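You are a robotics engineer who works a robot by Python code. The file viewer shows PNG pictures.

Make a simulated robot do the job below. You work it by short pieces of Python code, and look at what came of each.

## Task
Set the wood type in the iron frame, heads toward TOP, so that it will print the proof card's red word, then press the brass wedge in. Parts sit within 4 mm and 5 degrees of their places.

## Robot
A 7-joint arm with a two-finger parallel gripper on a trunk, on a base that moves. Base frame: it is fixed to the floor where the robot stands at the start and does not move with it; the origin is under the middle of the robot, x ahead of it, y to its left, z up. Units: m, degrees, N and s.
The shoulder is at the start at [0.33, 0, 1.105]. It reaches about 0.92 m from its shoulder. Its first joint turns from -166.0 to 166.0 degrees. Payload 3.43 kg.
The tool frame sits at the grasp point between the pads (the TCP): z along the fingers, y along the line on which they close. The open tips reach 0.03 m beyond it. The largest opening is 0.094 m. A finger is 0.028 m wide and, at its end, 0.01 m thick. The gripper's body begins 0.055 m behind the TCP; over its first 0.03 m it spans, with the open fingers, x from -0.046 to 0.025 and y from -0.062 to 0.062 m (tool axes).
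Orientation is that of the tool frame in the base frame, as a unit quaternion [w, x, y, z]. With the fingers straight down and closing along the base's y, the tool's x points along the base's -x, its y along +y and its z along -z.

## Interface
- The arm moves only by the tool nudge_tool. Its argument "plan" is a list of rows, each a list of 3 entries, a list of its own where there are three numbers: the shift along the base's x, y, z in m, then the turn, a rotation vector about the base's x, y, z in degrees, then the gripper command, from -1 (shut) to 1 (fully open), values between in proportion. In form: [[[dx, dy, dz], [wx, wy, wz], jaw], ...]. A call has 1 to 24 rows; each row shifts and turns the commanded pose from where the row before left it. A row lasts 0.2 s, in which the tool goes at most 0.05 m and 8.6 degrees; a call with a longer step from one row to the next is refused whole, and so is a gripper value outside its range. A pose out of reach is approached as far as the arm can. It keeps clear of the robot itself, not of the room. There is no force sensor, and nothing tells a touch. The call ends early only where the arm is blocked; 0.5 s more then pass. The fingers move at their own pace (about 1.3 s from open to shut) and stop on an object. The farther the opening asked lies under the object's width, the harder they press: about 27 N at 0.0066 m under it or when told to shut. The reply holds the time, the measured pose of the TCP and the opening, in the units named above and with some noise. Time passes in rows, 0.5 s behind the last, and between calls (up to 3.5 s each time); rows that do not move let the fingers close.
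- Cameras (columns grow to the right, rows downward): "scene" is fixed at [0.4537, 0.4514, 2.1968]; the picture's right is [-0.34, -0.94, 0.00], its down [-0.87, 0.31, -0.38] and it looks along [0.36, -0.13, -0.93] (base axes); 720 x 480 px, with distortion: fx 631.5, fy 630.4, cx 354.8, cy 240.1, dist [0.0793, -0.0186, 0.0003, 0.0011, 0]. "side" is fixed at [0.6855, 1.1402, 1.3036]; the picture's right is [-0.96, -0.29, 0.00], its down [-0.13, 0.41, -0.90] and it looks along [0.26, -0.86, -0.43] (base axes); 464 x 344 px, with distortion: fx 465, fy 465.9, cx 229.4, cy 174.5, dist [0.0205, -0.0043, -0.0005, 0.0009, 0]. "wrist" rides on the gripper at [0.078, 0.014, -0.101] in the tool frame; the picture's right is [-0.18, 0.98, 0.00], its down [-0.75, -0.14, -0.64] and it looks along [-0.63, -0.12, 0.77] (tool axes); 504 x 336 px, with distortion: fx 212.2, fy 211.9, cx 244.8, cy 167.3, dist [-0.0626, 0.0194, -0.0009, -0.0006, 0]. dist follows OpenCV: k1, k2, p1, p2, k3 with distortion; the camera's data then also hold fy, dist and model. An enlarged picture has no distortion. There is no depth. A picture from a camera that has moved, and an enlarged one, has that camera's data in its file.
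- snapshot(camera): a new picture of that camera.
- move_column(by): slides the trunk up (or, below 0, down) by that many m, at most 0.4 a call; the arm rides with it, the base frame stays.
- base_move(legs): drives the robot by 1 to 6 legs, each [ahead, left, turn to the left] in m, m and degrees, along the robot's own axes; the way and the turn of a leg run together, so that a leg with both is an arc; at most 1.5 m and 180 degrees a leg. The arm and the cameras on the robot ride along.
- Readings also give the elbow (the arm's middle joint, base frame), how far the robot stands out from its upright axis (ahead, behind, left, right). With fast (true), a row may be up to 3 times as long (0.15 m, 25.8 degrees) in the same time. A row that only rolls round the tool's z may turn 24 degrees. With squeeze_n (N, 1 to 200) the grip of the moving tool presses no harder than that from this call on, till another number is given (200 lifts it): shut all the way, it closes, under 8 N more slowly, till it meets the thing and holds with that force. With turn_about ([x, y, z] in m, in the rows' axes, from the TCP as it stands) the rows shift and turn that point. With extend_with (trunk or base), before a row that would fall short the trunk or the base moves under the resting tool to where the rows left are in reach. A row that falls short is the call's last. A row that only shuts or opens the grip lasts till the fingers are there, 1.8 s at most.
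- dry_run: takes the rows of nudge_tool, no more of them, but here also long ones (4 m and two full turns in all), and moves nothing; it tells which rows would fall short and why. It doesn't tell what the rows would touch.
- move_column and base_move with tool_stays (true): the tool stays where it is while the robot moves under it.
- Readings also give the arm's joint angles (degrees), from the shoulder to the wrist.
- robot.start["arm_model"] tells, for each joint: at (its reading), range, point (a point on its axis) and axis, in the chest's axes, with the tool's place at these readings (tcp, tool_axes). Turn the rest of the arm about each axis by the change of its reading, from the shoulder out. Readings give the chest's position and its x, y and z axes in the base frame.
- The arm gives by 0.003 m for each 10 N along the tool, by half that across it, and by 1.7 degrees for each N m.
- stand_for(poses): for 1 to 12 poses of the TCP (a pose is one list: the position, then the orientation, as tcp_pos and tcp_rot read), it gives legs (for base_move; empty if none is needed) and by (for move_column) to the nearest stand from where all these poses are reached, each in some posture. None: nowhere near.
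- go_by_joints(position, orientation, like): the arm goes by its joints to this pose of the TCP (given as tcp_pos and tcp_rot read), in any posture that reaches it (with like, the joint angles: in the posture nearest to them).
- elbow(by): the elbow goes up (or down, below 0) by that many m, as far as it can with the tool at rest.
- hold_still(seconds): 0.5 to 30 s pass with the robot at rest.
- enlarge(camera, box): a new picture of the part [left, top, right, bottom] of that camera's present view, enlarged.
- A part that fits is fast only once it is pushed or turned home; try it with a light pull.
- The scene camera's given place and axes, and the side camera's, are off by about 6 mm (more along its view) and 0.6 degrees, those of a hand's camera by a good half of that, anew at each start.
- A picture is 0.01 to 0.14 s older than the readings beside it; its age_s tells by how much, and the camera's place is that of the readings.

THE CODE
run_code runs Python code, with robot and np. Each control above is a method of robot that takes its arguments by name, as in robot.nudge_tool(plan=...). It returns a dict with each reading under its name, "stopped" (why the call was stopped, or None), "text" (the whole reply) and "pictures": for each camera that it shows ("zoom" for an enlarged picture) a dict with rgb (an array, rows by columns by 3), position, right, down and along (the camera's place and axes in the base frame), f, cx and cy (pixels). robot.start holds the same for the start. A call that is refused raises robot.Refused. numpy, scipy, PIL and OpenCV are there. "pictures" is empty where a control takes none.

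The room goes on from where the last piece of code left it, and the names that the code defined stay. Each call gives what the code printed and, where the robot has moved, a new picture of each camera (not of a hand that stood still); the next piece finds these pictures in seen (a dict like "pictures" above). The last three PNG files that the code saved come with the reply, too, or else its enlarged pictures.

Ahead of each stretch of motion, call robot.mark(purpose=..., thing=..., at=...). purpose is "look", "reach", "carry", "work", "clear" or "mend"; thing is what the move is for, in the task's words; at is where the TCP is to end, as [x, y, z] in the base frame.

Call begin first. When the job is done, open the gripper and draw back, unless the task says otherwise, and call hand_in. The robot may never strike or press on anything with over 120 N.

Request:
begin()

```text
The code runs in /workdir/runs/start0.
time: 0.0
tcp_pos: [0.4416, 0.3252, 1.1009]
tcp_rot: [-0.001, -0.001, 1.0, -0.001]
finger_gap: 0.0939
joint angles: [-126.1, 94.7, 59.0, 114.0, -108.2, -115.4, 6.6]
elbow: [0.1374, 0.3188, 1.154]
trunk travel left (down, up): [-0.3, 0.31]
robot x, y, heading: [0.0025, -0.0006, 0.2]
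stands out: [0.559, 0.442, 0.433, 0.29]
chest position: [0.3384, 0.0047, 1.104]
chest axes: [[1.0, 0.0004, -0.0073], [-0.0004, 1.0, -0.0034], [0.0073, 0.0034, 1.0]]
at 0 s; pictures: scene, wrist, side
```

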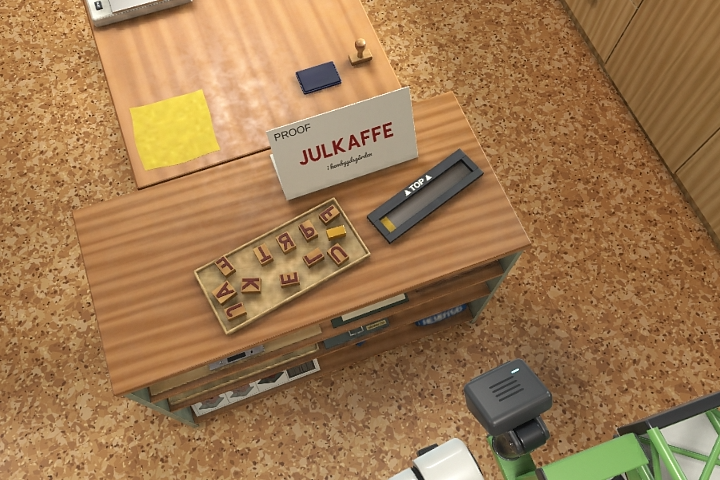

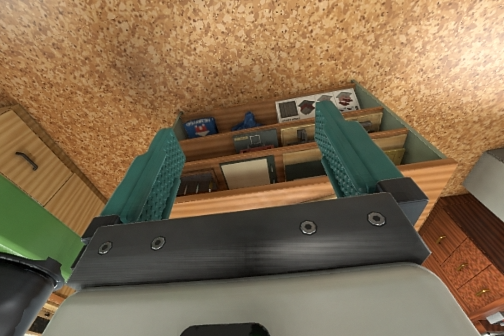

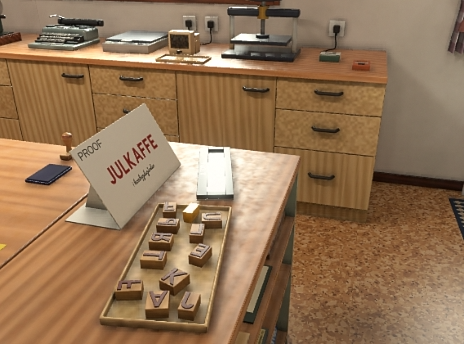

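```python
import numpy as np, cv2
from PIL import Image
print(robot.start.keys())
for k,v in robot.start.items():
    if k not in ('pictures','text'): print(k, v)
for c,p in robot.start['pictures'].items():
    print(c,{k:v for k,v in p.items() if k!='rgb'})
Z={}
def enl(name,cam,box):
    r=robot.enlarge(camera=cam,box=box)
    p=r['pictures']['zoom']; Z[name]=p
    print(name,p['rgb'].shape,{k:v for k,v in p.items() if k!='rgb'})
    Image.fromarray(p['rgb']).save(name+'.png')
    return p
enl('tray','scene',[185,190,385,340])
enl('frame','scene',[355,135,505,255])
enl('card','scene',[260,80,440,200])
```

```text
dict_keys(['stopped', 'text', 'time', 'tcp_pos', 'tcp_rot', 'finger_gap', 'joint angles', 'elbow', 'trunk travel left (down, up)', 'robot x, y, heading', 'stands out', 'chest position', 'chest axes', 'pictures', 'arm_model'])
stopped None
time 0.0
tcp_pos [0.4416, 0.3252, 1.1009]
tcp_rot [-0.001, -0.001, 1.0, -0.001]
finger_gap 0.0939
joint angles [-126.1, 94.7, 59.0, 114.0, -108.2, -115.4, 6.6]
elbow [0.1374, 0.3188, 1.154]
trunk travel left (down, up) [-0.3, 0.31]
robot x, y, heading [0.0025, -0.0006, 0.2]
stands out [0.559, 0.442, 0.433, 0.29]
chest position [0.3384, 0.0047, 1.104]
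chest axes [[1.0, 0.0004, -0.0073], [-0.0004, 1.0, -0.0034], [0.0073, 0.0034, 1.0]]
arm_model {'at': [-126.14, 94.72, 59.05, 114.02, -108.2, -115.41, 6.64], 'range': [[-164.0, 164.0], [-66.0, 124.0], [-147.0, 147.0], [2.0, 147.0], [-164.0, 164.0], [-115.0, 115.0], [-172.0, 172.0]], 'point': [[-0.0087, -0.0041, 0.1012], [-0.008, -0.0038, 0.0012], [-0.0735, 0.0858, 0.0101], [-0.1995, 0.3124, 0.0506], [-0.1149, 0.3578, 0.1078], [0.092, 0.3164, 0.2062], [0.0929, 0.3169, 0.1362]], 'axis': [[0.0073, 0.0034, -1.0], [0.8075, 0.5898, 0.0079], [-0.5884, 0.8045, 0.0807], [0.3799, 0.3632, -0.8507], [0.8915, 0.1017, 0.4415], [0.1159, -0.9932, -0.0052], [0.0132, 0.0067, -0.9999]], 'slides': [False, False, False, False, False, False, False], 'tcp': [0.0947, 0.3178, 0.0012], 'tool_axes': [[-0.9999, -0.0003, -0.0132], [-0.0004, 1.0, 0.0067], [0.0132, 0.0067, -0.9999]]}
scene {'position': array([0.4537, 0.4514, 2.1968]), 'right': array([-0.3351, -0.9422,  0.    ]), 'down': array([-0.8727,  0.3103, -0.377 ]), 'along': array([ 0.3552, -0.1263, -0.9262]), 'f': 631.5, 'cx': 354.8, 'cy': 240.1, 'fy': 630.4, 'dist': array([ 0.0793, -0.0186,  0.0003,  0.0011,  0.    ]), 'model': 'radial', 'age_s': 0.117}
wrist {'position': array([0.3617, 0.3416, 1.2015]), 'right': array([ 1.828e-01,  9.831e-01, -6.000e-04]), 'down': array([ 0.7555, -0.14  ,  0.6401]), 'along': array([ 0.6293, -0.1174, -0.7682]), 'f': 212.2, 'cx': 244.8, 'cy': 167.3, 'fy': 211.9, 'dist': array([-0.0626,  0.0194, -0.0009, -0.0006,  0.    ]), 'model': 'radial', 'age_s': 0.022}
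side {'position': array([0.6855, 1.1402, 1.3036]), 'right': array([-0.9565, -0.2917,  0.    ]), 'down': array([-0.1266,  0.415 , -0.901 ]), 'along': array([ 0.2628, -0.8618, -0.4339]), 'f': 465.0, 'cx': 229.4, 'cy': 174.5, 'fy': 465.9, 'dist': array([ 0.0205, -0.0043, -0.0005,  0.0009,  0.    ]), 'model': 'radial', 'age_s': 0.079}
tray (482, 720, 3) {'position': array([0.4537, 0.4514, 2.1968]), 'right': array([-0.3351, -0.9422,  0.    ]), 'down': array([-0.8727,  0.3103, -0.377 ]), 'along': array([ 0.3552, -0.1263, -0.9262]), 'f': 2030.4, 'cx': 583.1, 'cy': 161.0, 'age_s': 0.117}
frame (482, 720, 3) {'position': array([0.4537, 0.4514, 2.1968]), 'right': array([-0.3351, -0.9422,  0.    ]), 'down': array([-0.8727,  0.3103, -0.377 ]), 'along': array([ 0.3552, -0.1263, -0.9262]), 'f': 2537.3, 'cx': 59.4, 'cy': 422.2, 'age_s': 0.117}
card (482, 720, 3) {'position': array([0.4537, 0.4514, 2.1968]), 'right': array([-0.3351, -0.9422,  0.    ]), 'down': array([-0.8727,  0.3103, -0.377 ]), 'along': array([ 0.3552, -0.1263, -0.9262]), 'f': 2530.5, 'cx': 379.2, 'cy': 641.1, 'age_s': 0.117}
at 0 s; pictures: tray.png, frame.png, card.png
```

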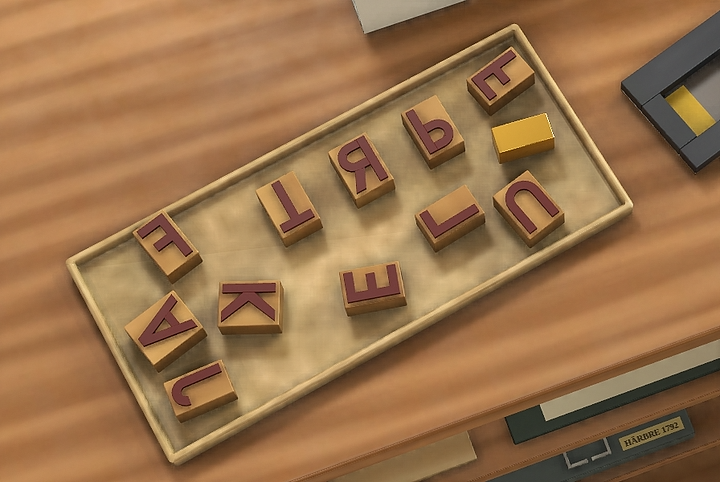

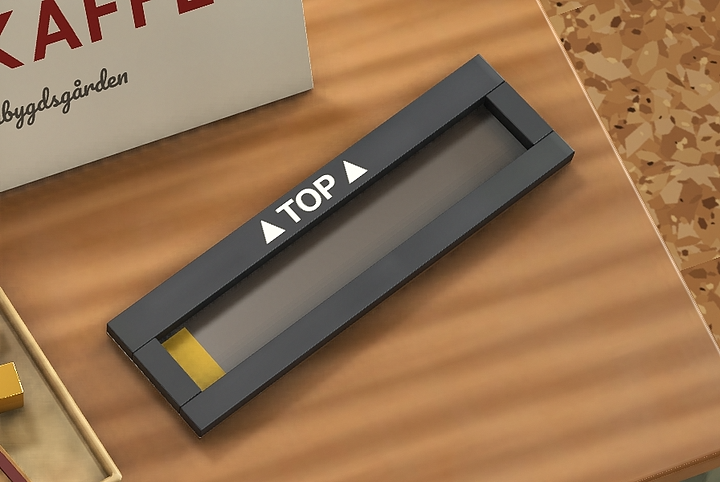

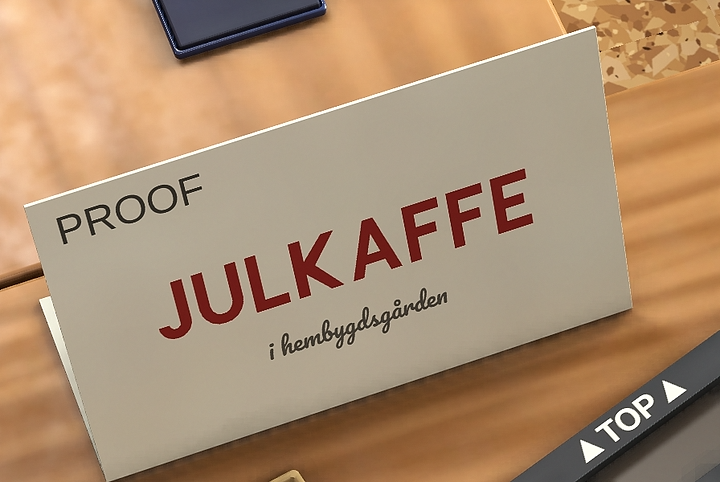

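```python
enl('s_tray','side',[90,190,250,340])
enl('s_frame','side',[160,135,260,235])
enl('s_tray2','side',[135,190,235,270])
```

```text
s_tray (348, 464, 3) {'position': array([0.6855, 1.1402, 1.3036]), 'right': array([-0.9565, -0.2917,  0.    ]), 'down': array([-0.1266,  0.415 , -0.901 ]), 'along': array([ 0.2628, -0.8618, -0.4339]), 'f': 1083.4, 'cx': 370.1, 'cy': -36.2, 'age_s': 0.079}
s_frame (348, 464, 3) {'position': array([0.6855, 1.1402, 1.3036]), 'right': array([-0.9565, -0.2917,  0.    ]), 'down': array([-0.1266,  0.415 , -0.901 ]), 'along': array([ 0.2628, -0.8618, -0.4339]), 'f': 1621.0, 'cx': 299.7, 'cy': 137.4, 'age_s': 0.079}
s_tray2 (348, 464, 3) {'position': array([0.6855, 1.1402, 1.3036]), 'right': array([-0.9565, -0.2917,  0.    ]), 'down': array([-0.1266,  0.415 , -0.901 ]), 'along': array([ 0.2628, -0.8618, -0.4339]), 'f': 2028.4, 'cx': 425.5, 'cy': -67.6, 'age_s': 0.079}
at 0 s; pictures: s_tray.png, s_frame.png, s_tray2.png
```

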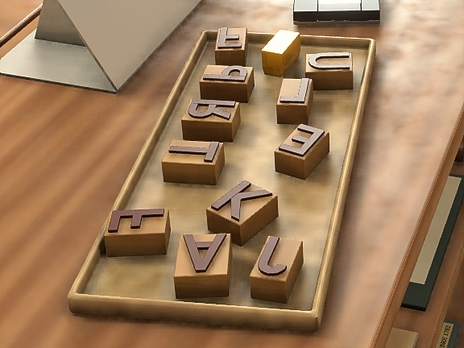

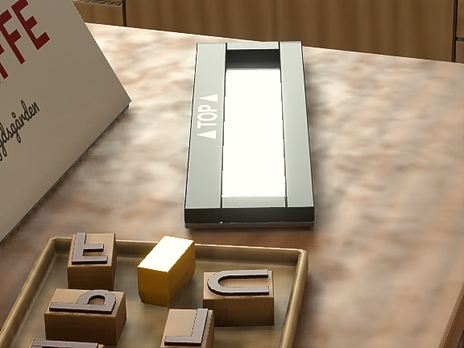

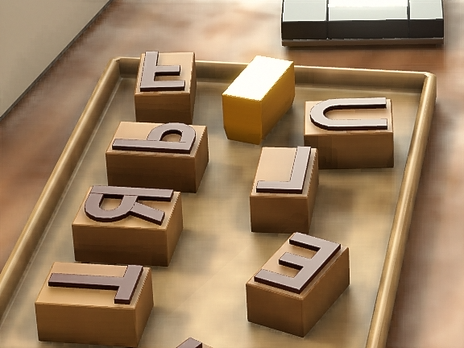

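```python
enl('t1','scene',[195,245,315,325])
enl('t2','scene',[245,195,365,295])
enl('f1','scene',[365,150,485,245])
```

```text
t1 (482, 720, 3) {'position': array([0.4537, 0.4514, 2.1968]), 'right': array([-0.3351, -0.9422,  0.    ]), 'down': array([-0.8727,  0.3103, -0.377 ]), 'along': array([ 0.3552, -0.1263, -0.9262]), 'f': 3806.0, 'cx': 959.2, 'cy': -29.4, 'age_s': 0.117}
t2 (482, 720, 3) {'position': array([0.4537, 0.4514, 2.1968]), 'right': array([-0.3351, -0.9422,  0.    ]), 'down': array([-0.8727,  0.3103, -0.377 ]), 'along': array([ 0.3552, -0.1263, -0.9262]), 'f': 3039.9, 'cx': 599.0, 'cy': 217.3, 'age_s': 0.117}
f1 (482, 720, 3) {'position': array([0.4537, 0.4514, 2.1968]), 'right': array([-0.3351, -0.9422,  0.    ]), 'down': array([-0.8727,  0.3103, -0.377 ]), 'along': array([ 0.3552, -0.1263, -0.9262]), 'f': 3203.0, 'cx': 5.3, 'cy': 457.0, 'age_s': 0.117}
at 0 s; pictures: t1.png, t2.png, f1.png
```

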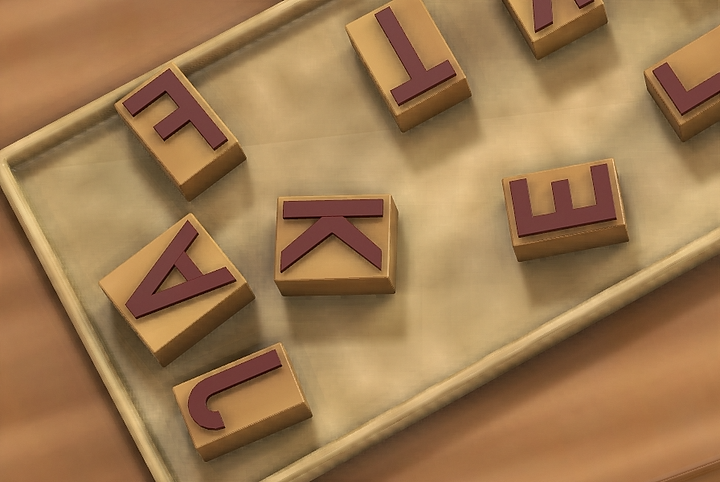

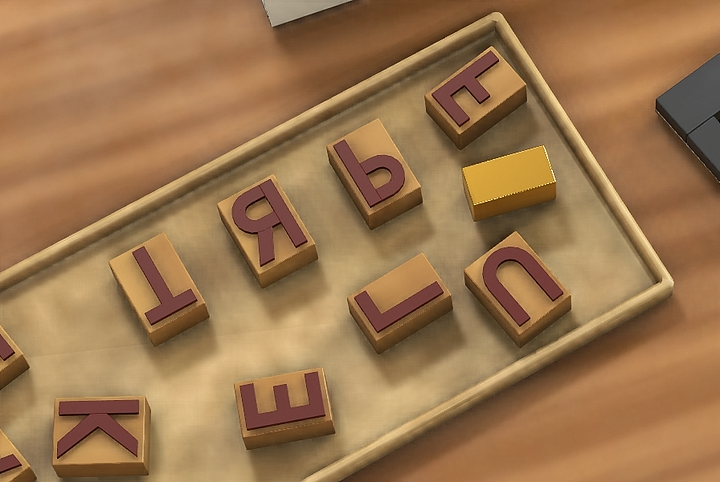

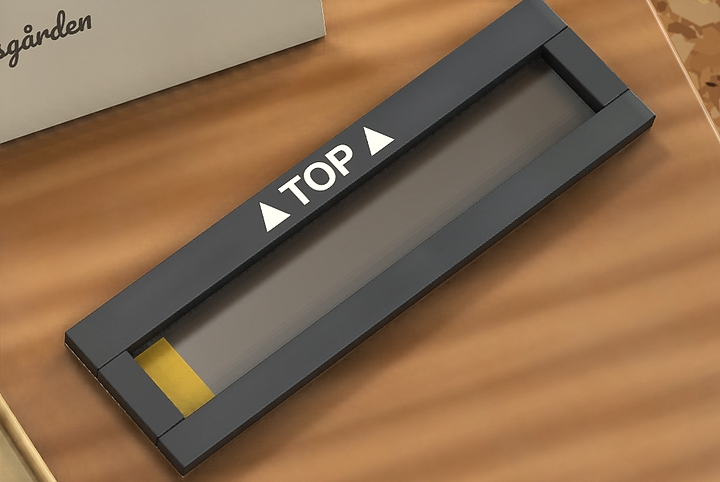

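```python
def ray(p,uv):
    u,v=uv
    if 'dist' in p:
        K=np.array([[p['f'],0,p['cx']],[0,p['fy'],p['cy']],[0,0,1]])
        x,y=cv2.undistortPointsIter(np.array([[[u,v]]],float),K,np.array(p['dist']),None,None,(3,50,1e-9))[0,0]
    else:
        x=(u-p['cx'])/p['f']; y=(v-p['cy'])/p['f']
    d=x*np.array(p['right'])+y*np.array(p['down'])+np.array(p['along'])
    return np.array(p['position']),d/np.linalg.norm(d)
def tri(*obs):
    A=np.zeros((3,3));b=np.zeros(3);rs=[]
    for p,uv in obs:
        o,d=ray(p,uv);M=np.eye(3)-np.outer(d,d);A+=M;b+=M@o;rs.append((o,M))
    X=np.linalg.solve(A,b)
    return X,[round(np.linalg.norm(M@(X-o)),4) for o,M in rs]
def onz(p,uv,z):
    o,d=ray(p,uv);return o+d*(z-o[2])/d[2]
np.set_printoptions(precision=4,suppress=True,linewidth=160)
print('frame TL',tri((Z['frame'],(107,325)),(Z['s_frame'],(185,208))))
print('frame BL',tri((Z['frame'],(200,430)),(Z['s_frame'],(314,207))))
print('frame TR',tri((Z['frame'],(477,54)),(Z['s_frame'],(197,43))))
print('frame BR',tri((Z['frame'],(573,152)),(Z['s_frame'],(301,41))))
print('wedge',tri((Z['t2'],(462,166)),(Z['s_tray2'],(223,95))))
print('wedge',tri((Z['t2'],(473,205)),(Z['s_tray2'],(260,100))))
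print('wedge',tri((Z['t2'],(555,182)),(Z['s_tray2'],(293,61))))
print('wedge',tri((Z['t2'],(544,146)),(Z['s_tray2'],(257,56))))
print('wedge bot',tri((Z['t2'],(475,221)),(Z['s_tray2'],(261,144))))
print('F1',tri((Z['t1'],(115,103)),(Z['s_tray'],(104,233))))
print('F1',tri((Z['t1'],(180,185)),(Z['s_tray'],(165,233))))
print('F1 b',tri((Z['t1'],(189,201)),(Z['s_tray'],(166,254))))
print('tray',tri((Z['tray'],(70,262)),(Z['s_tray'],(72,295))))
print('tray',tri((Z['tray'],(174,458)),(Z['s_tray'],(316,314))))
print('tray',tri((Z['tray'],(630,205)),(Z['s_tray'],(372,41))))
print('tray',tri((Z['tray'],(515,27)),(Z['s_tray'],(206,33))))
S0=robot.start['pictures']
print('card',tri((S0['scene'],(266.5,131)),(S0['side'],(70,152))))
print('card',tri((S0['scene'],(409,87)),(S0['side'],(144,103))))
print('card',tri((S0['scene'],(287,200)),(S0['side'],(120,229))))
print('card',tri((S0['scene'],(418,157)),(S0['side'],(181,164))))
print('table',tri((S0['scene'],(531,243)),(S0['side'],(299,156))))
```

```text
frame TL (array([1.0536, 0.207 , 0.7671]), [np.float64(0.0003), np.float64(0.0003)])
frame BL (array([0.9687, 0.1775, 0.7662]), [np.float64(0.0001), np.float64(0.0001)])
frame TR (array([ 1.1535, -0.0848,  0.7653]), [np.float64(0.001), np.float64(0.001)])
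frame BR (array([ 1.0673, -0.1139,  0.7658]), [np.float64(0.0005), np.float64(0.0005)])
wedge (array([1.0458, 0.3142, 0.7808]), [np.float64(0.0006), np.float64(0.0006)])
wedge (array([1.024 , 0.316 , 0.7822]), [np.float64(0.0003), np.float64(0.0003)])
wedge (array([1.0222, 0.273 , 0.782 ]), [np.float64(0.0003), np.float64(0.0003)])
wedge (array([1.0431, 0.2716, 0.7808]), [np.float64(0.0002), np.float64(0.0002)])
wedge bot (array([1.0253, 0.3153, 0.7558]), [np.float64(0.0003), np.float64(0.0003)])
F1 (array([1.0566, 0.5926, 0.7792]), [np.float64(0.0005), np.float64(0.0005)])
F1 (array([1.0152, 0.5774, 0.7773]), [np.float64(0.0002), np.float64(0.0002)])
F1 b (array([1.0157, 0.5776, 0.7575]), [np.float64(0.0006), np.float64(0.0006)])
tray (array([1.0544, 0.6441, 0.7661]), [np.float64(0.0003), np.float64(0.0003)])
tray (array([0.8851, 0.6104, 0.7647]), [np.float64(0.0008), np.float64(0.0008)])
tray (array([0.9591, 0.2343, 0.7616]), [np.float64(0.0007), np.float64(0.0007)])
tray (array([1.1274, 0.2679, 0.762 ]), [np.float64(0.0012), np.float64(0.0012)])
card (array([1.268 , 0.3791, 0.9241]), [np.float64(0.002), np.float64(0.002)])
card (array([1.2726, 0.0222, 0.9244]), [np.float64(0.0001), np.float64(0.0001)])
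card (array([1.1685, 0.3795, 0.7527]), [np.float64(0.0), np.float64(0.0)])
card (array([1.172 , 0.0213, 0.7533]), [np.float64(0.0005), np.float64(0.0005)])
table (array([ 0.8593, -0.1527,  0.7449]), [np.float64(0.0013), np.float64(0.0013)])
at 0 s; pictures: none, as the robot has not moved
```

```python
def proj(p,X):
    X=np.asarray(X,float);d=X-np.array(p['position'])
    z=d@np.array(p['along']);x=d@np.array(p['right'])/z;y=d@np.array(p['down'])/z
    if 'dist' in p:
        k1,k2,p1,p2,k3=p['dist'];r2=x*x+y*y;s=1+k1*r2+k2*r2*r2+k3*r2**3
        x,y=x*s+2*p1*x*y+p2*(r2+2*x*x),y*s+p1*(r2+2*y*y)+2*p2*x*y
        return np.stack([p['f']*x+p['cx'],p['fy']*y+p['cy']],-1)
    return np.stack([p['f']*x+p['cx'],p['f']*y+p['cy']],-1)
def ortho(p,c,z,W,H,res,ang=0,grid=0.01,name=None,interp=cv2.INTER_CUBIC):
    # picture up = direction 'ang' (deg from +x); right = that turned -90
    a=np.radians(ang);up=np.array([np.cos(a),np.sin(a),0]);rt=np.array([np.sin(a),-np.cos(a),0])
    u,v=np.meshgrid((np.arange(W)-W/2)*res,-(np.arange(H)-H/2)*res)
    X=np.array([c[0],c[1],z])+u[...,None]*rt+v[...,None]*up
    uv=proj(p,X).astype(np.float32)
    im=cv2.remap(p['rgb'],uv[...,0],uv[...,1],interp)
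    im=np.ascontiguousarray(im)
    if grid:
        n=grid/res
        for i in range(-60,61):
            for j in range(-60,61):
                x=int(round(W/2+i*n));y=int(round(H/2+j*n))
                if 0<=x<W and 0<=y<H: cv2.circle(im,(x,y),2 if (i==0 and j==0) else 1,(0,255,255),-1)
    if name: Image.fromarray(im).save(name+'.png')
    return im
ortho(Z['t1'],(0.99,0.53),0.779,1000,1000,0.0002,name='o1',grid=0)
ortho(Z['t2'],(1.03,0.36),0.780,1200,1000,0.0002,name='o2',grid=0)
ortho(Z['frame'],(1.06,0.047),0.766,1400,600,0.00025,ang=18.8,name='o3',grid=0)
```

```text
at 0 s; pictures: o1.png, o2.png, o3.png
```

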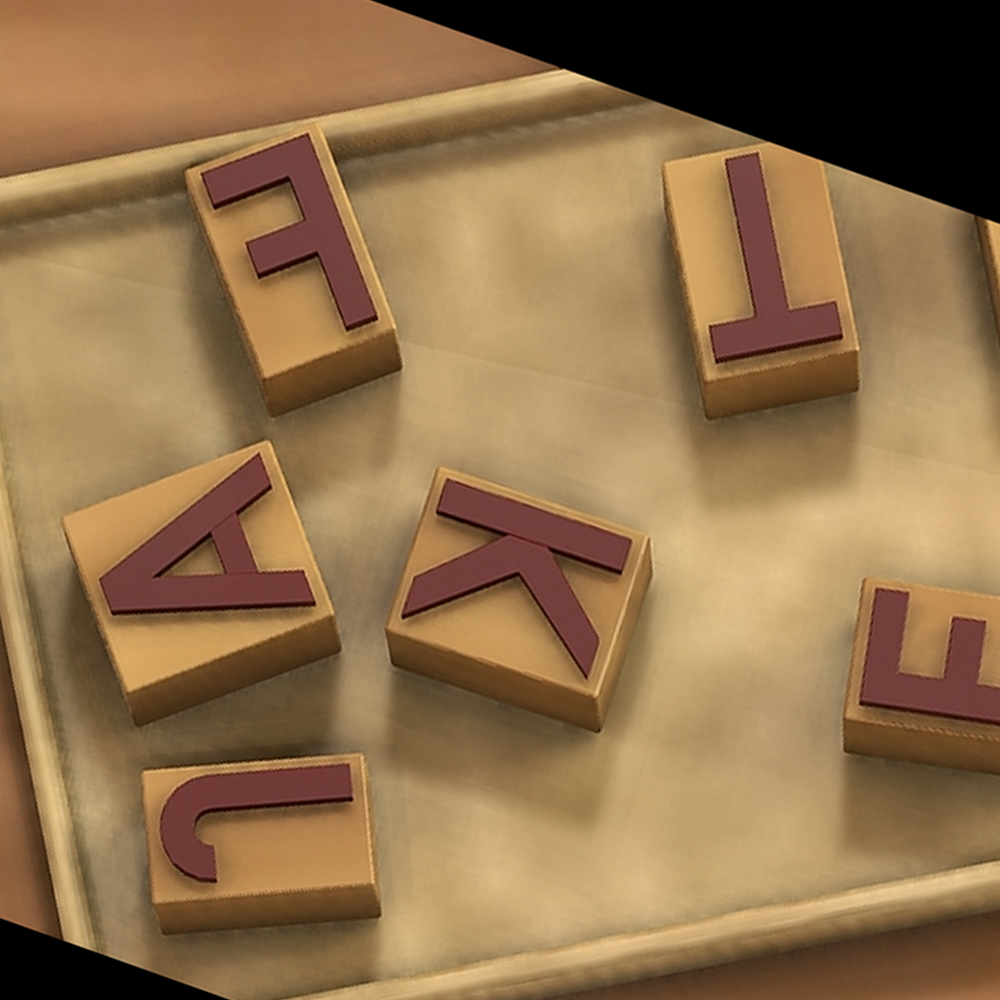

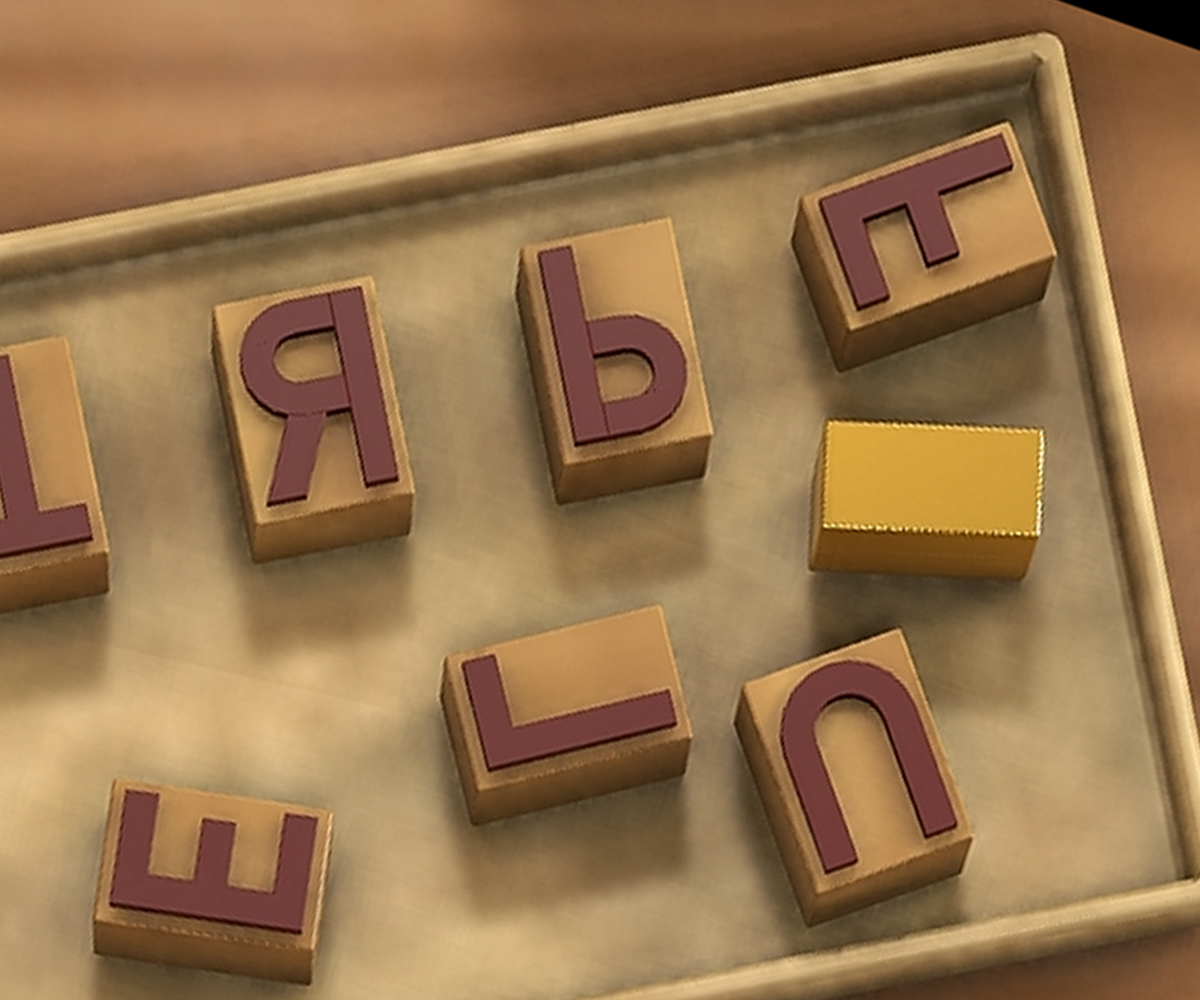

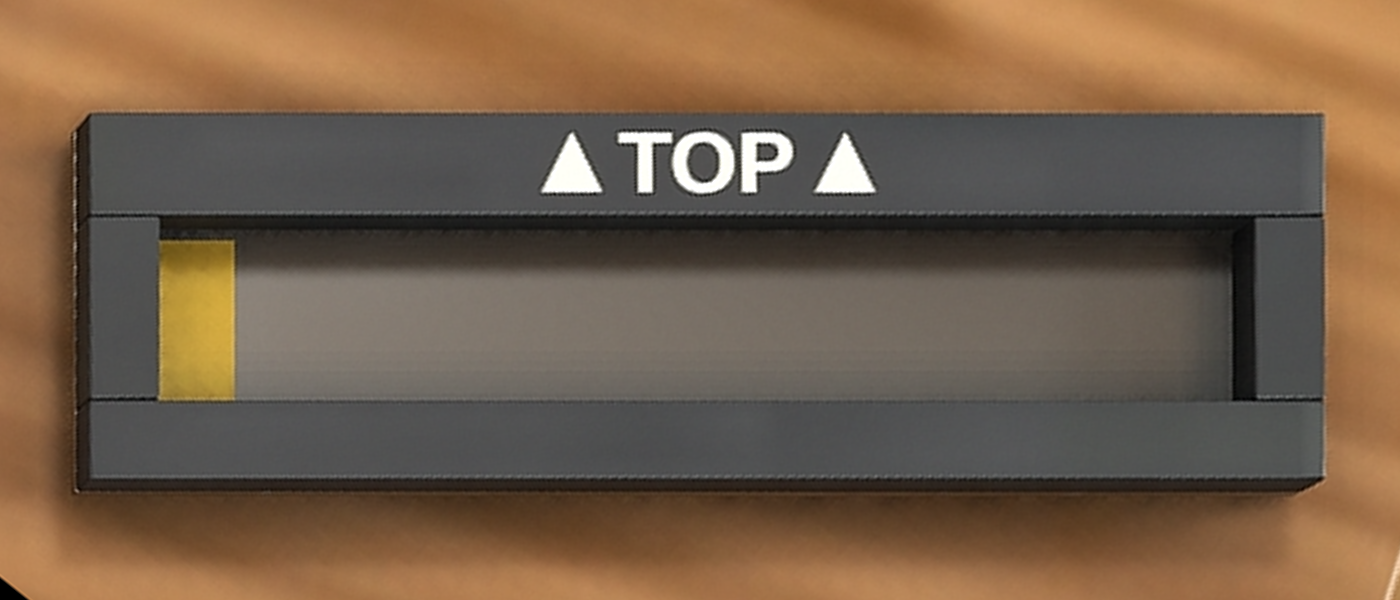

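```python
from scipy.spatial.transform import Rotation as Rot
def o2w(px,c,W,H,res,ang=0):
    a=np.radians(ang);up=np.array([np.cos(a),np.sin(a)]);rt=np.array([np.sin(a),-np.cos(a)])
    px=np.array(px,float)
    return np.array(c)+np.outer((px[:,0]-W/2)*res,rt)-np.outer((px[:,1]-H/2)*res,up)
# corners: first two at head end, last two at foot end
C1=dict(F1=[(186,169),(317,123),(396,329),(264,378)],A=[(128,694),(62,519),(269,440),(334,614)],K=[(386,629),(439,467),(651,535),(597,698)],J=[(363,754),(374,884),(153,901),(141,770)])
C2=dict(E=[(333,811),(315,950),(96,917),(114,779)],L=[(661,605),(692,738),(477,791),(445,657)],U=[(973,837),(816,895),(743,685),(902,628)],F2=[(848,329),(800,197),(1009,121),(1056,254)],W=[(822,527),(826,421),(1044,428),(1040,535)],
        R=[(214,306),(372,277),(413,492),(254,523)],P=[(712,434),(562,465),(521,249),(671,218)])
B0={}
for CC,args in ((C1,((0.99,0.53),1000,1000,0.0002)),(C2,((1.03,0.36),1200,1000,0.0002))):
    for k,px in CC.items():
        w=o2w(px,*args);h=(w[0]+w[1]-w[2]-w[3])/2
        B0[k]=dict(c=w.mean(0),ang=np.degrees(np.arctan2(h[1],h[0])),L=np.linalg.norm(h),w=(np.linalg.norm(w[0]-w[1])+np.linalg.norm(w[2]-w[3]))/2)
        print(k,B0[k])
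def Rdown(phi):
    a=np.radians(phi);x=np.array([np.cos(a),np.sin(a),0]);z=np.array([0,0,-1.]);return np.column_stack([x,np.cross(z,x),z])
def quat(R):
    q=Rot.from_matrix(R).as_quat();return [float(q[3]),float(q[0]),float(q[1]),float(q[2])]
def q2R(q): return Rot.from_quat([q[1],q[2],q[3],q[0]]).as_matrix()
poses=[[0.925,0.578,0.80]+quat(Rdown(184)),[1.10,-0.07,0.80]+quat(Rdown(289)),[0.98,0.31,0.8]+quat(Rdown(289)),[1.09,-0.04,0.80]+quat(Rdown(109)),[1.04,0.57,0.8]+quat(Rdown(111)),[1.02,0.17,0.8]+quat(Rdown(109)),[1.085,0.295,0.8]+quat(Rdown(200))]
print(robot.stand_for(poses=poses)['text'])
for z in (1.3,1.4,1.5): print(onz(S0['scene'],(508,390),z))
for i in range(4):
    r=robot.snapshot(camera='wrist');print(r['text'] if i==0 else '',r.get('tcp_pos'),r['pictures']['wrist']['position'],r['pictures']['wrist']['along'])
enl('w0','wrist',[60,80,440,300])
enl('wedge_s','side',[165,190,225,235])
```

```text
F1 {'c': array([1.04  , 0.5718]), 'ang': np.float64(20.722294706758497), 'L': np.float64(0.04437048568587002), 'w': np.float64(0.027964291480966186)}
A {'c': array([0.9767, 0.5904]), 'ang': np.float64(111.05610147886192), 'L': np.float64(0.04425494322671756), 'w': np.float64(0.03727765309094115)}
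K {'c': array([0.9736, 0.5264]), 'ang': np.float64(72.05405022426581), 'L': np.float64(0.04446324324652896), 'w': np.float64(0.03421613741158093)}
J {'c': array([0.9245, 0.5785]), 'ang': np.float64(-85.73978555505587), 'L': np.float64(0.0444227419234788), 'w': np.float64(0.02620130247278038)}
E {'c': array([0.9572, 0.4371]), 'ang': np.float64(-98.44119104158742), 'L': np.float64(0.04427967931229854), 'w': np.float64(0.027932958420165632)}
L {'c': array([0.9905, 0.3663]), 'ang': np.float64(-76.3083415380255), 'L': np.float64(0.04436056807571337), 'w': np.float64(0.02743329236318334)}
U {'c': array([0.9778, 0.3083]), 'ang': np.float64(-161.0334139484123), 'L': np.float64(0.04430541727599448), 'w': np.float64(0.033627910485198906)}
F2 {'c': array([1.085 , 0.2944]), 'ang': np.float64(109.9058439109413), 'L': np.float64(0.04434974633523857), 'w': np.float64(0.028151666973512523)}
W {'c': array([1.0345, 0.2934]), 'ang': np.float64(88.02959207959856), 'L': np.float64(0.043625795121693775), 'w': np.float64(0.021315018510125346)}
R {'c': array([1.0501, 0.4173]), 'ang': np.float64(10.619655276155214), 'L': np.float64(0.04395281560946901), 'w': np.float64(0.032263317465112164)}
P {'c': array([1.0617, 0.3567]), 'ang': np.float64(-169.252273901628), 'L': np.float64(0.043971354311642494), 'w': np.float64(0.03063396807467161)}
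legs: [[0.3, 0.225, 0.0]]
by: 0.0
[0.5148 0.2044 1.3   ]
[0.508 0.232 1.4  ]
[0.5012 0.2595 1.5   ]
taken None [0.3617 0.3416 1.2015] [ 0.6293 -0.1174 -0.7682]
 None [0.3617 0.3416 1.2015] [ 0.6293 -0.1174 -0.7682]
 None [0.3617 0.3416 1.2015] [ 0.6293 -0.1174 -0.7682]
 None [0.3617 0.3416 1.2015] [ 0.6293 -0.1174 -0.7682]
w0 (332, 504, 3) {'position': array([0.3617, 0.3416, 1.2015]), 'right': array([ 0.1828,  0.9831, -0.0006]), 'down': array([ 0.7555, -0.14  ,  0.6401]), 'along': array([ 0.6293, -0.1174, -0.7682]), 'f': 267.3, 'cx': 244.3, 'cy': 135.0, 'age_s': 0.022}
wedge_s (348, 464, 3) {'position': array([0.6855, 1.1402, 1.3036]), 'right': array([-0.9565, -0.2917,  0.    ]), 'down': array([-0.1266,  0.415 , -0.901 ]), 'along': array([ 0.2628, -0.8618, -0.4339]), 'f': 3597.5, 'cx': 498.0, 'cy': -119.6, 'age_s': 0.079}
at 0 s; pictures: scene, wrist, side, w0.png, wedge_s.png
```

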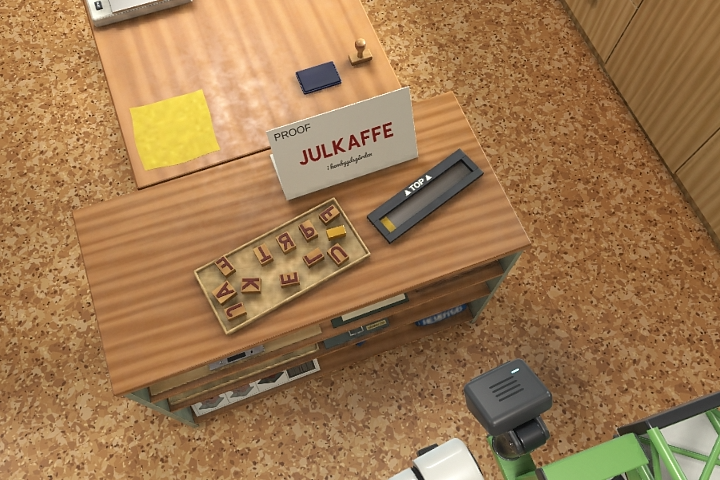

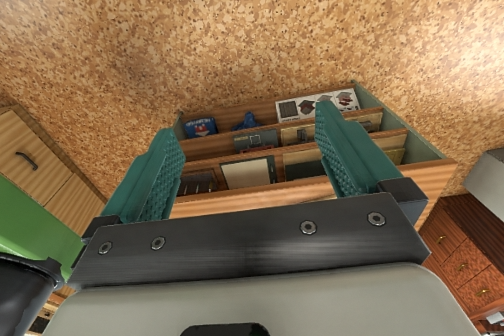

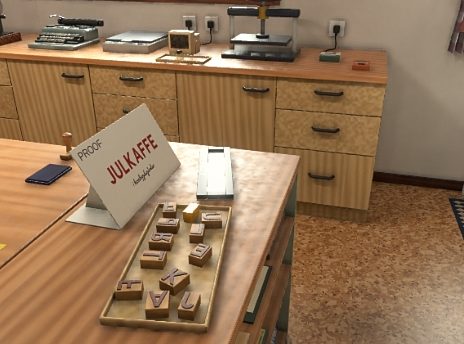

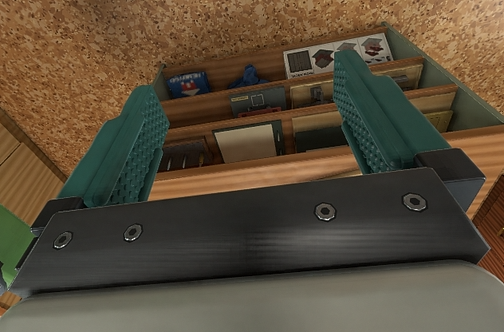

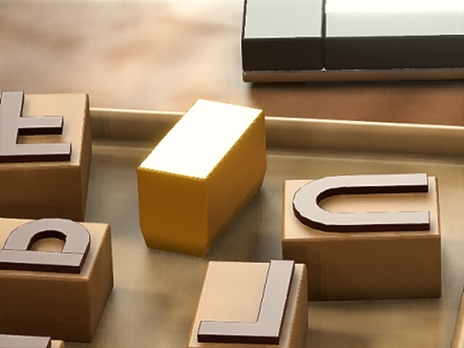

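```python
FA=18.8
fu=np.array([np.cos(np.radians(FA)),np.sin(np.radians(FA))]);fr=np.array([fu[1],-fu[0]])
fc=np.array([1.06,0.047])+fr*(707-700)*0.00025-fu*(308-300)*0.00025
order=['J','U','L','K','A','F1','F2','E','W']
s=0.2743/2;PL={}
for k in order:
    s-=0.001;PL[k]=s-B0[k]['w']/2;s-=B0[k]['w']
print(PL,s)
phis=dict(J=(184.3,288.8),U=(289,108.8),L=(193.7,288.8),K=(162,108.8),A=(201,108.8),F1=(110.7,108.8),F2=(199.9,108.8),E=(171.6,288.8),W=(178,108.8))
def test(base,keys,ph):
    cur=np.array(robot.start['tcp_pos']);cp=180;rows=[]
    for k in keys:
        for p,f in ((np.r_[B0[k]['c'],0.80],ph[k][0]),(np.r_[fc+fr*PL[k],0.80],ph[k][1])):
            p=p-np.r_[base,0]
            for pp in ([p+[0,0,0.05],p] ):
                rows.append([list(map(float,pp-cur)),[0,0,float(f-cp)],0.2]);cur=pp;cp=f
    return robot.dry_run(plan=rows)['text']
for base in ([0.25,0.15],[0.3,0.2]):
    for ks in (['J','U'],['L','K'],['A','F1'],['F2','E'],['W']):
        print(base,ks,test(base,ks,phis))
```

```text
{'J': np.float64(0.1230493487636098), 'U': np.float64(0.09213474228462015), 'L': np.float64(0.060604140860429034), 'K': np.float64(0.028779425973046897), 'A': np.float64(-0.007967469278214144), 'F1': np.float64(-0.04158844156416781), 'F2': np.float64(-0.07064642079140716), 'E': np.float64(-0.09968873348824625), 'W': np.float64(-0.12531272195339174)} -0.13597023120845442
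[0.25, 0.15] ['J', 'U'] every row is in reach
[0.25, 0.15] ['L', 'K'] every row is in reach
[0.25, 0.15] ['A', 'F1'] every row is in reach
[0.25, 0.15] ['F2', 'E'] would fall short: row 1, 2, 3, 4, 5, 6, 7, 8 (row 1: the arm would meet the robot's body; short by 0.417 m and 16.0 degrees; another posture of the arm reaches the last pose; with extend_with the robot looks for a place from which the rows are in reach)
[0.25, 0.15] ['W'] would fall short: row 1, 2, 3, 4 (row 1: the arm would meet the robot's body; short by 0.384 m and 2.0 degrees; another posture of the arm reaches the last pose; with extend_with the robot looks for a place from which the rows are in reach)
[0.3, 0.2] ['J', 'U'] every row is in reach
[0.3, 0.2] ['L', 'K'] would fall short: row 1, 2, 3, 4, 5 (row 1: the arm would meet the robot's body; short by 0.309 m and 11.0 degrees; another posture of the arm reaches the last pose; with extend_with the robot looks for a place from which the rows are in reach)
[0.3, 0.2] ['A', 'F1'] every row is in reach
[0.3, 0.2] ['F2', 'E'] would fall short: row 1, 2, 3, 4, 5, 6, 7, 8 (row 1: the arm would meet the robot's body; short by 0.416 m and 17.0 degrees; another posture of the arm reaches the last pose; with extend_with the robot looks for a place from which the rows are in reach)
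[0.3, 0.2] ['W'] would fall short: row 1, 2, 3, 4 (row 1: the arm would meet the robot's body; short by 0.386 m and 2.0 degrees; another posture of the arm reaches the last pose; with extend_with the robot looks for a place from which the rows are in reach)
at 0 s; pictures: scene, wrist, side
```

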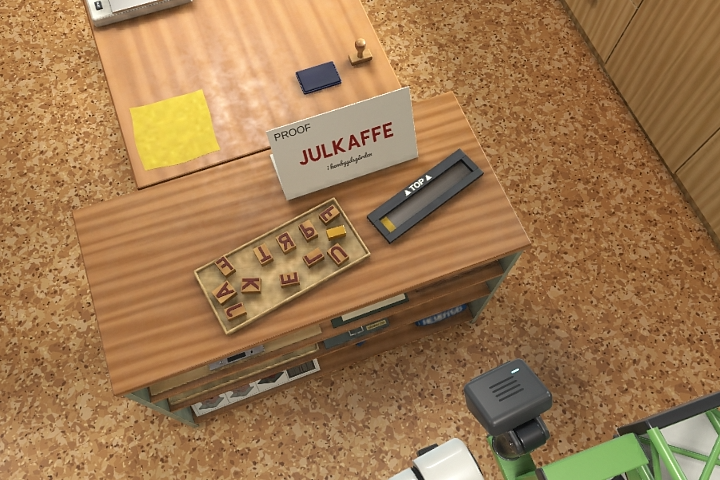

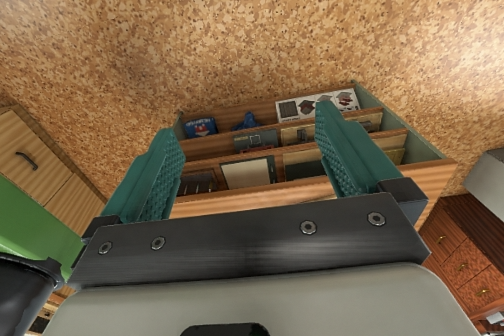

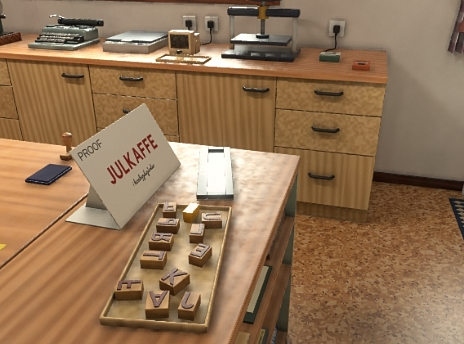

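```python
def test(base,keys,ph,pre=None):
    cur=np.array(robot.start['tcp_pos']);cp=180;rows=[]
    L=[(np.r_[B0['J']['c'],0.85],184)]
    if pre: L.append((np.r_[fc+fr*PL[pre],0.85],ph[pre][1]))
    for k in keys:
        L+=[(np.r_[B0[k]['c'],0.80],ph[k][0]),(np.r_[fc+fr*PL[k],0.80],ph[k][1])]
    for p,f in L:
        pp=p-np.r_[base,0]
        n=2 if abs(f-cp)>170 else 1
        for i in range(n): rows.append([list(map(float,(pp-cur)/n)),[0,0,float(f-cp)/n],0.2])
        cur=pp;cp=f
    return robot.dry_run(plan=rows)['text']
for base in ([0.2,0.15],[0.25,0.15],[0.25,0.1]):
    for ks,pre in ((['J','U','L'],None),(['K','A'],'L'),(['F1','F2'],'A'),(['E','W'],'F2')):
        try: print(base,ks,test(base,ks,phis,pre))
        except Exception as e: print(base,ks,e)
AM=robot.start['arm_model']
def fk(q):
    R=np.eye(3);t=np.zeros(3);pts=[]
    for i in range(7):
        a=np.array(AM['axis'][i]);a=a/np.linalg.norm(a);p=np.array(AM['point'][i])
        pts.append(R@p+t)
        Ri=Rot.from_rotvec(a*np.radians(q[i]-AM['at'][i])).as_matrix()
        t=R@(p-Ri@p)+t;R=R@Ri
    return R@np.array(AM['tcp'])+t,R@np.array(AM['tool_axes']).T,np.array(pts)
p,R,pts=fk(AM['at']);print(pts, np.linalg.norm(pts[3]-pts[1]),np.linalg.norm(pts[5]-pts[3]))
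```

```text
[0.2, 0.15] ['J', 'U', 'L'] every row is in reach
[0.2, 0.15] ['K', 'A'] every row is in reach
[0.2, 0.15] ['F1', 'F2'] every row is in reach
[0.2, 0.15] ['E', 'W'] every row is in reach
[0.25, 0.15] ['J', 'U', 'L'] every row is in reach
[0.25, 0.15] ['K', 'A'] every row is in reach
[0.25, 0.15] ['F1', 'F2'] every row is in reach
[0.25, 0.15] ['E', 'W'] every row is in reach
[0.25, 0.1] ['J', 'U', 'L'] every row is in reach
[0.25, 0.1] ['K', 'A'] every row is in reach
[0.25, 0.1] ['F1', 'F2'] every row is in reach
[0.25, 0.1] ['E', 'W'] every row is in reach
[[-0.0087 -0.0041  0.1012]
 [-0.008  -0.0038  0.0012]
 [-0.0735  0.0858  0.0101]
 [-0.1995  0.3124  0.0506]
 [-0.1149  0.3578  0.1078]
 [ 0.092   0.3164  0.2062]
 [ 0.0929  0.3169  0.1362]] 0.37295448784000446 0.3304536427397949
at 0 s; pictures: scene, wrist, side
```

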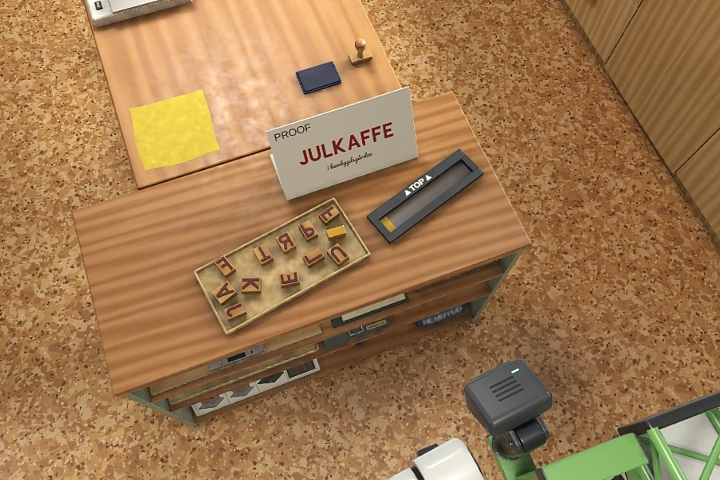

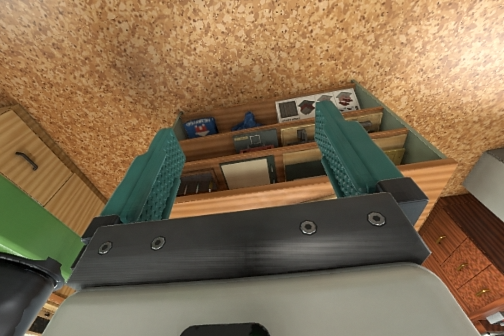

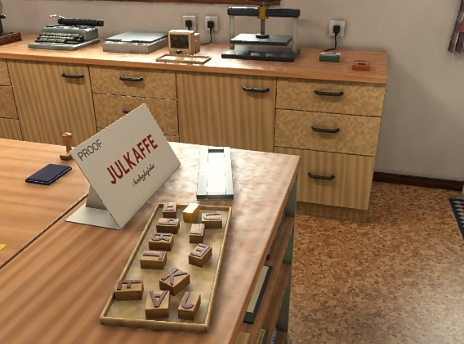

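```python
import io,contextlib
def qenl(cam,box):
    return robot.enlarge(camera=cam,box=[int(round(b)) for b in box])['pictures']['zoom']
Z['ref_side_frame']=qenl('side',[176,143,253,201])
Z['ref_side_J']=qenl('side',[140,270,217,328])
Z['ref_fl']=qenl('scene',[355,175,475,255]);Z['ref_fr']=qenl('scene',[385,140,505,220])
ST={}
def upd(r):
    ST['r']=r;ST['p']=np.array(r['tcp_pos']);ST['R']=q2R(r['tcp_rot']);ST['gap']=r['finger_gap']
    R=ST['R'];ST['phi']=np.degrees(np.arctan2(R[1,0],R[0,0]))%360
    print('t',r['time'],'tcp',ST['p'],'phi %.2f'%ST['phi'],'zaxis',R[:,2],'gap',ST['gap'],'stopped',r['stopped'],'q',r['joint angles'],'elbow',r['elbow'],'chest',r['chest position'])
    return r
def jaw(g): return float(np.clip(2*g/0.094-1,-1,1))
robot.mark(purpose='reach',thing='wood type J',at=[0.9245,0.5785,0.80])
r=upd(robot.base_move(legs=[[0.24,0.15,0]]));print(r['text'])
CMD=dict(p=ST['p'].copy(),R=ST['R'].copy(),j=1.0)
def rows_to(P,Rs,J):
    rows=[];p=CMD['p'];R=CMD['R']
    for pi,Ri,ji in zip(P,Rs,J):
        w=np.degrees(Rot.from_matrix(Ri@R.T).as_rotvec())
        rows.append([[float(x) for x in pi-p],[float(x) for x in w],float(ji)]);p=pi;R=Ri
    return rows
def run(P,Rs,J,**kw):
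    rows=rows_to(P,Rs,J)
    nc=int(np.ceil(len(rows)/24));idx=np.array_split(np.arange(len(rows)),nc)
    for ii in idx:
        r=robot.nudge_tool(plan=[rows[i] for i in ii],**kw)
        CMD['p']=np.array(P[ii[-1]]);CMD['R']=Rs[ii[-1]];CMD['j']=J[ii[-1]]
        if r['stopped']: print(r['text']);break
    upd(r);print('  err mm',(ST['p']-CMD['p'])*1000,'rot err',np.degrees(Rot.from_matrix(ST['R']@CMD['R'].T).as_rotvec()))
    return r
def ease(n,a=0.25):
    t=np.linspace(0,1,2001);v=np.minimum(1,np.minimum(t,1-t)/a);v=0.5-0.5*np.cos(np.pi*v);s=np.cumsum(v);s/=s[-1]
    return np.interp(np.arange(1,n+1)/n,t,s)
def line(p1,R1,j1=None,n=None,vmax=0.042,wmax=8.0):
    p1=np.array(p1,float);p0=CMD['p'];R0=CMD['R'];w=Rot.from_matrix(R1@R0.T).as_rotvec();j0=CMD['j'];j1=j0 if j1 is None else j1
    if n is None: n=max(2,int(np.ceil(max(np.linalg.norm(p1-p0)/vmax,np.degrees(np.linalg.norm(w))/wmax)/0.75)))
    s=ease(n)
    return [p0+(p1-p0)*x for x in s],[Rot.from_rotvec(w*x).as_matrix()@R0 for x in s],[j1]*n
WP=[]
def keep(r,name):
    WP.append(dict(name=name,pic=r['pictures']['wrist'],p=ST['p'].copy(),R=ST['R'].copy(),gap=ST['gap']))
r=run(*line([0.9245,0.5785,0.875],Rdown(184.3),jaw(0.058)))
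print(r['pictures'].keys())
```

```text
t 2.5 tcp [0.6802 0.4764 1.1019] phi 180.11 zaxis [-0.004 -0.002 -1.   ] gap 0.0939 stopped None q [-126.4, 94.6, 59.0, 113.6, -108.1, -115.6, 7.2] elbow [0.3741, 0.4669, 1.1547] chest [0.5796, 0.1526, 1.1012]
time: 2.5
tcp_pos: [0.6802, 0.4764, 1.1019]
tcp_rot: [-0.002, -0.001, 1.0, -0.001]
finger_gap: 0.0939
joint angles: [-126.4, 94.6, 59.0, 113.6, -108.1, -115.6, 7.2]
elbow: [0.3741, 0.4669, 1.1547]
trunk travel left (down, up): [-0.3, 0.31]
robot x, y, heading: [0.2373, 0.1508, 0.1]
stands out: [0.561, 0.44, 0.43, 0.318]
chest position: [0.5796, 0.1526, 1.1012]
chest axes: [[1.0, -0.0002, -0.0091], [0.0002, 1.0, -0.0001], [0.0091, 0.0001, 1.0]]
time: 5.0
tcp_pos: [0.8917, 0.5634, 0.9039]
tcp_rot: [-0.003, -0.03, 1.0, 0.0]
finger_gap: 0.0579
joint angles: [-98.0, 93.0, 91.6, 86.7, -93.1, -88.4, 8.0]
elbow: [0.5527, 0.5258, 1.1167]
joints allow a turn about the tool's z of: [160.0, -180.0]
trunk travel left (down, up): [-0.299, 0.311]
robot x, y, heading: [0.2369, 0.1505, 0.1]
stands out: [0.7, 0.44, 0.516, 0.318]
chest position: [0.5785, 0.1542, 1.0996]
chest axes: [[1.0, -0.0003, -0.0093], [0.0003, 1.0, -0.0002], [0.0093, 0.0002, 1.0]]
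stopped in row 11: the arm was blocked (arm near the robot's body); the commanded pose is now the measured one
t 5.0 tcp [0.8917 0.5634 0.9039] phi 183.44 zaxis [-0.006  -0.0002 -1.    ] gap 0.0579 stopped stopped in row 11: the arm was blocked (arm near the robot's body); the commanded pose is now the measured one q [-98.0, 93.0, 91.6, 86.7, -93.1, -88.4, 8.0] elbow [0.5527, 0.5258, 1.1167] chest [0.5785, 0.1542, 1.0996]
  err mm [-32.8 -15.1  28.9] rot err [-0.0129  0.3434 -0.8633]
dict_keys([])
at 5 s; pictures: scene, wrist, side, 044_zoom.png, 045_zoom.png, 046_zoom.png
```

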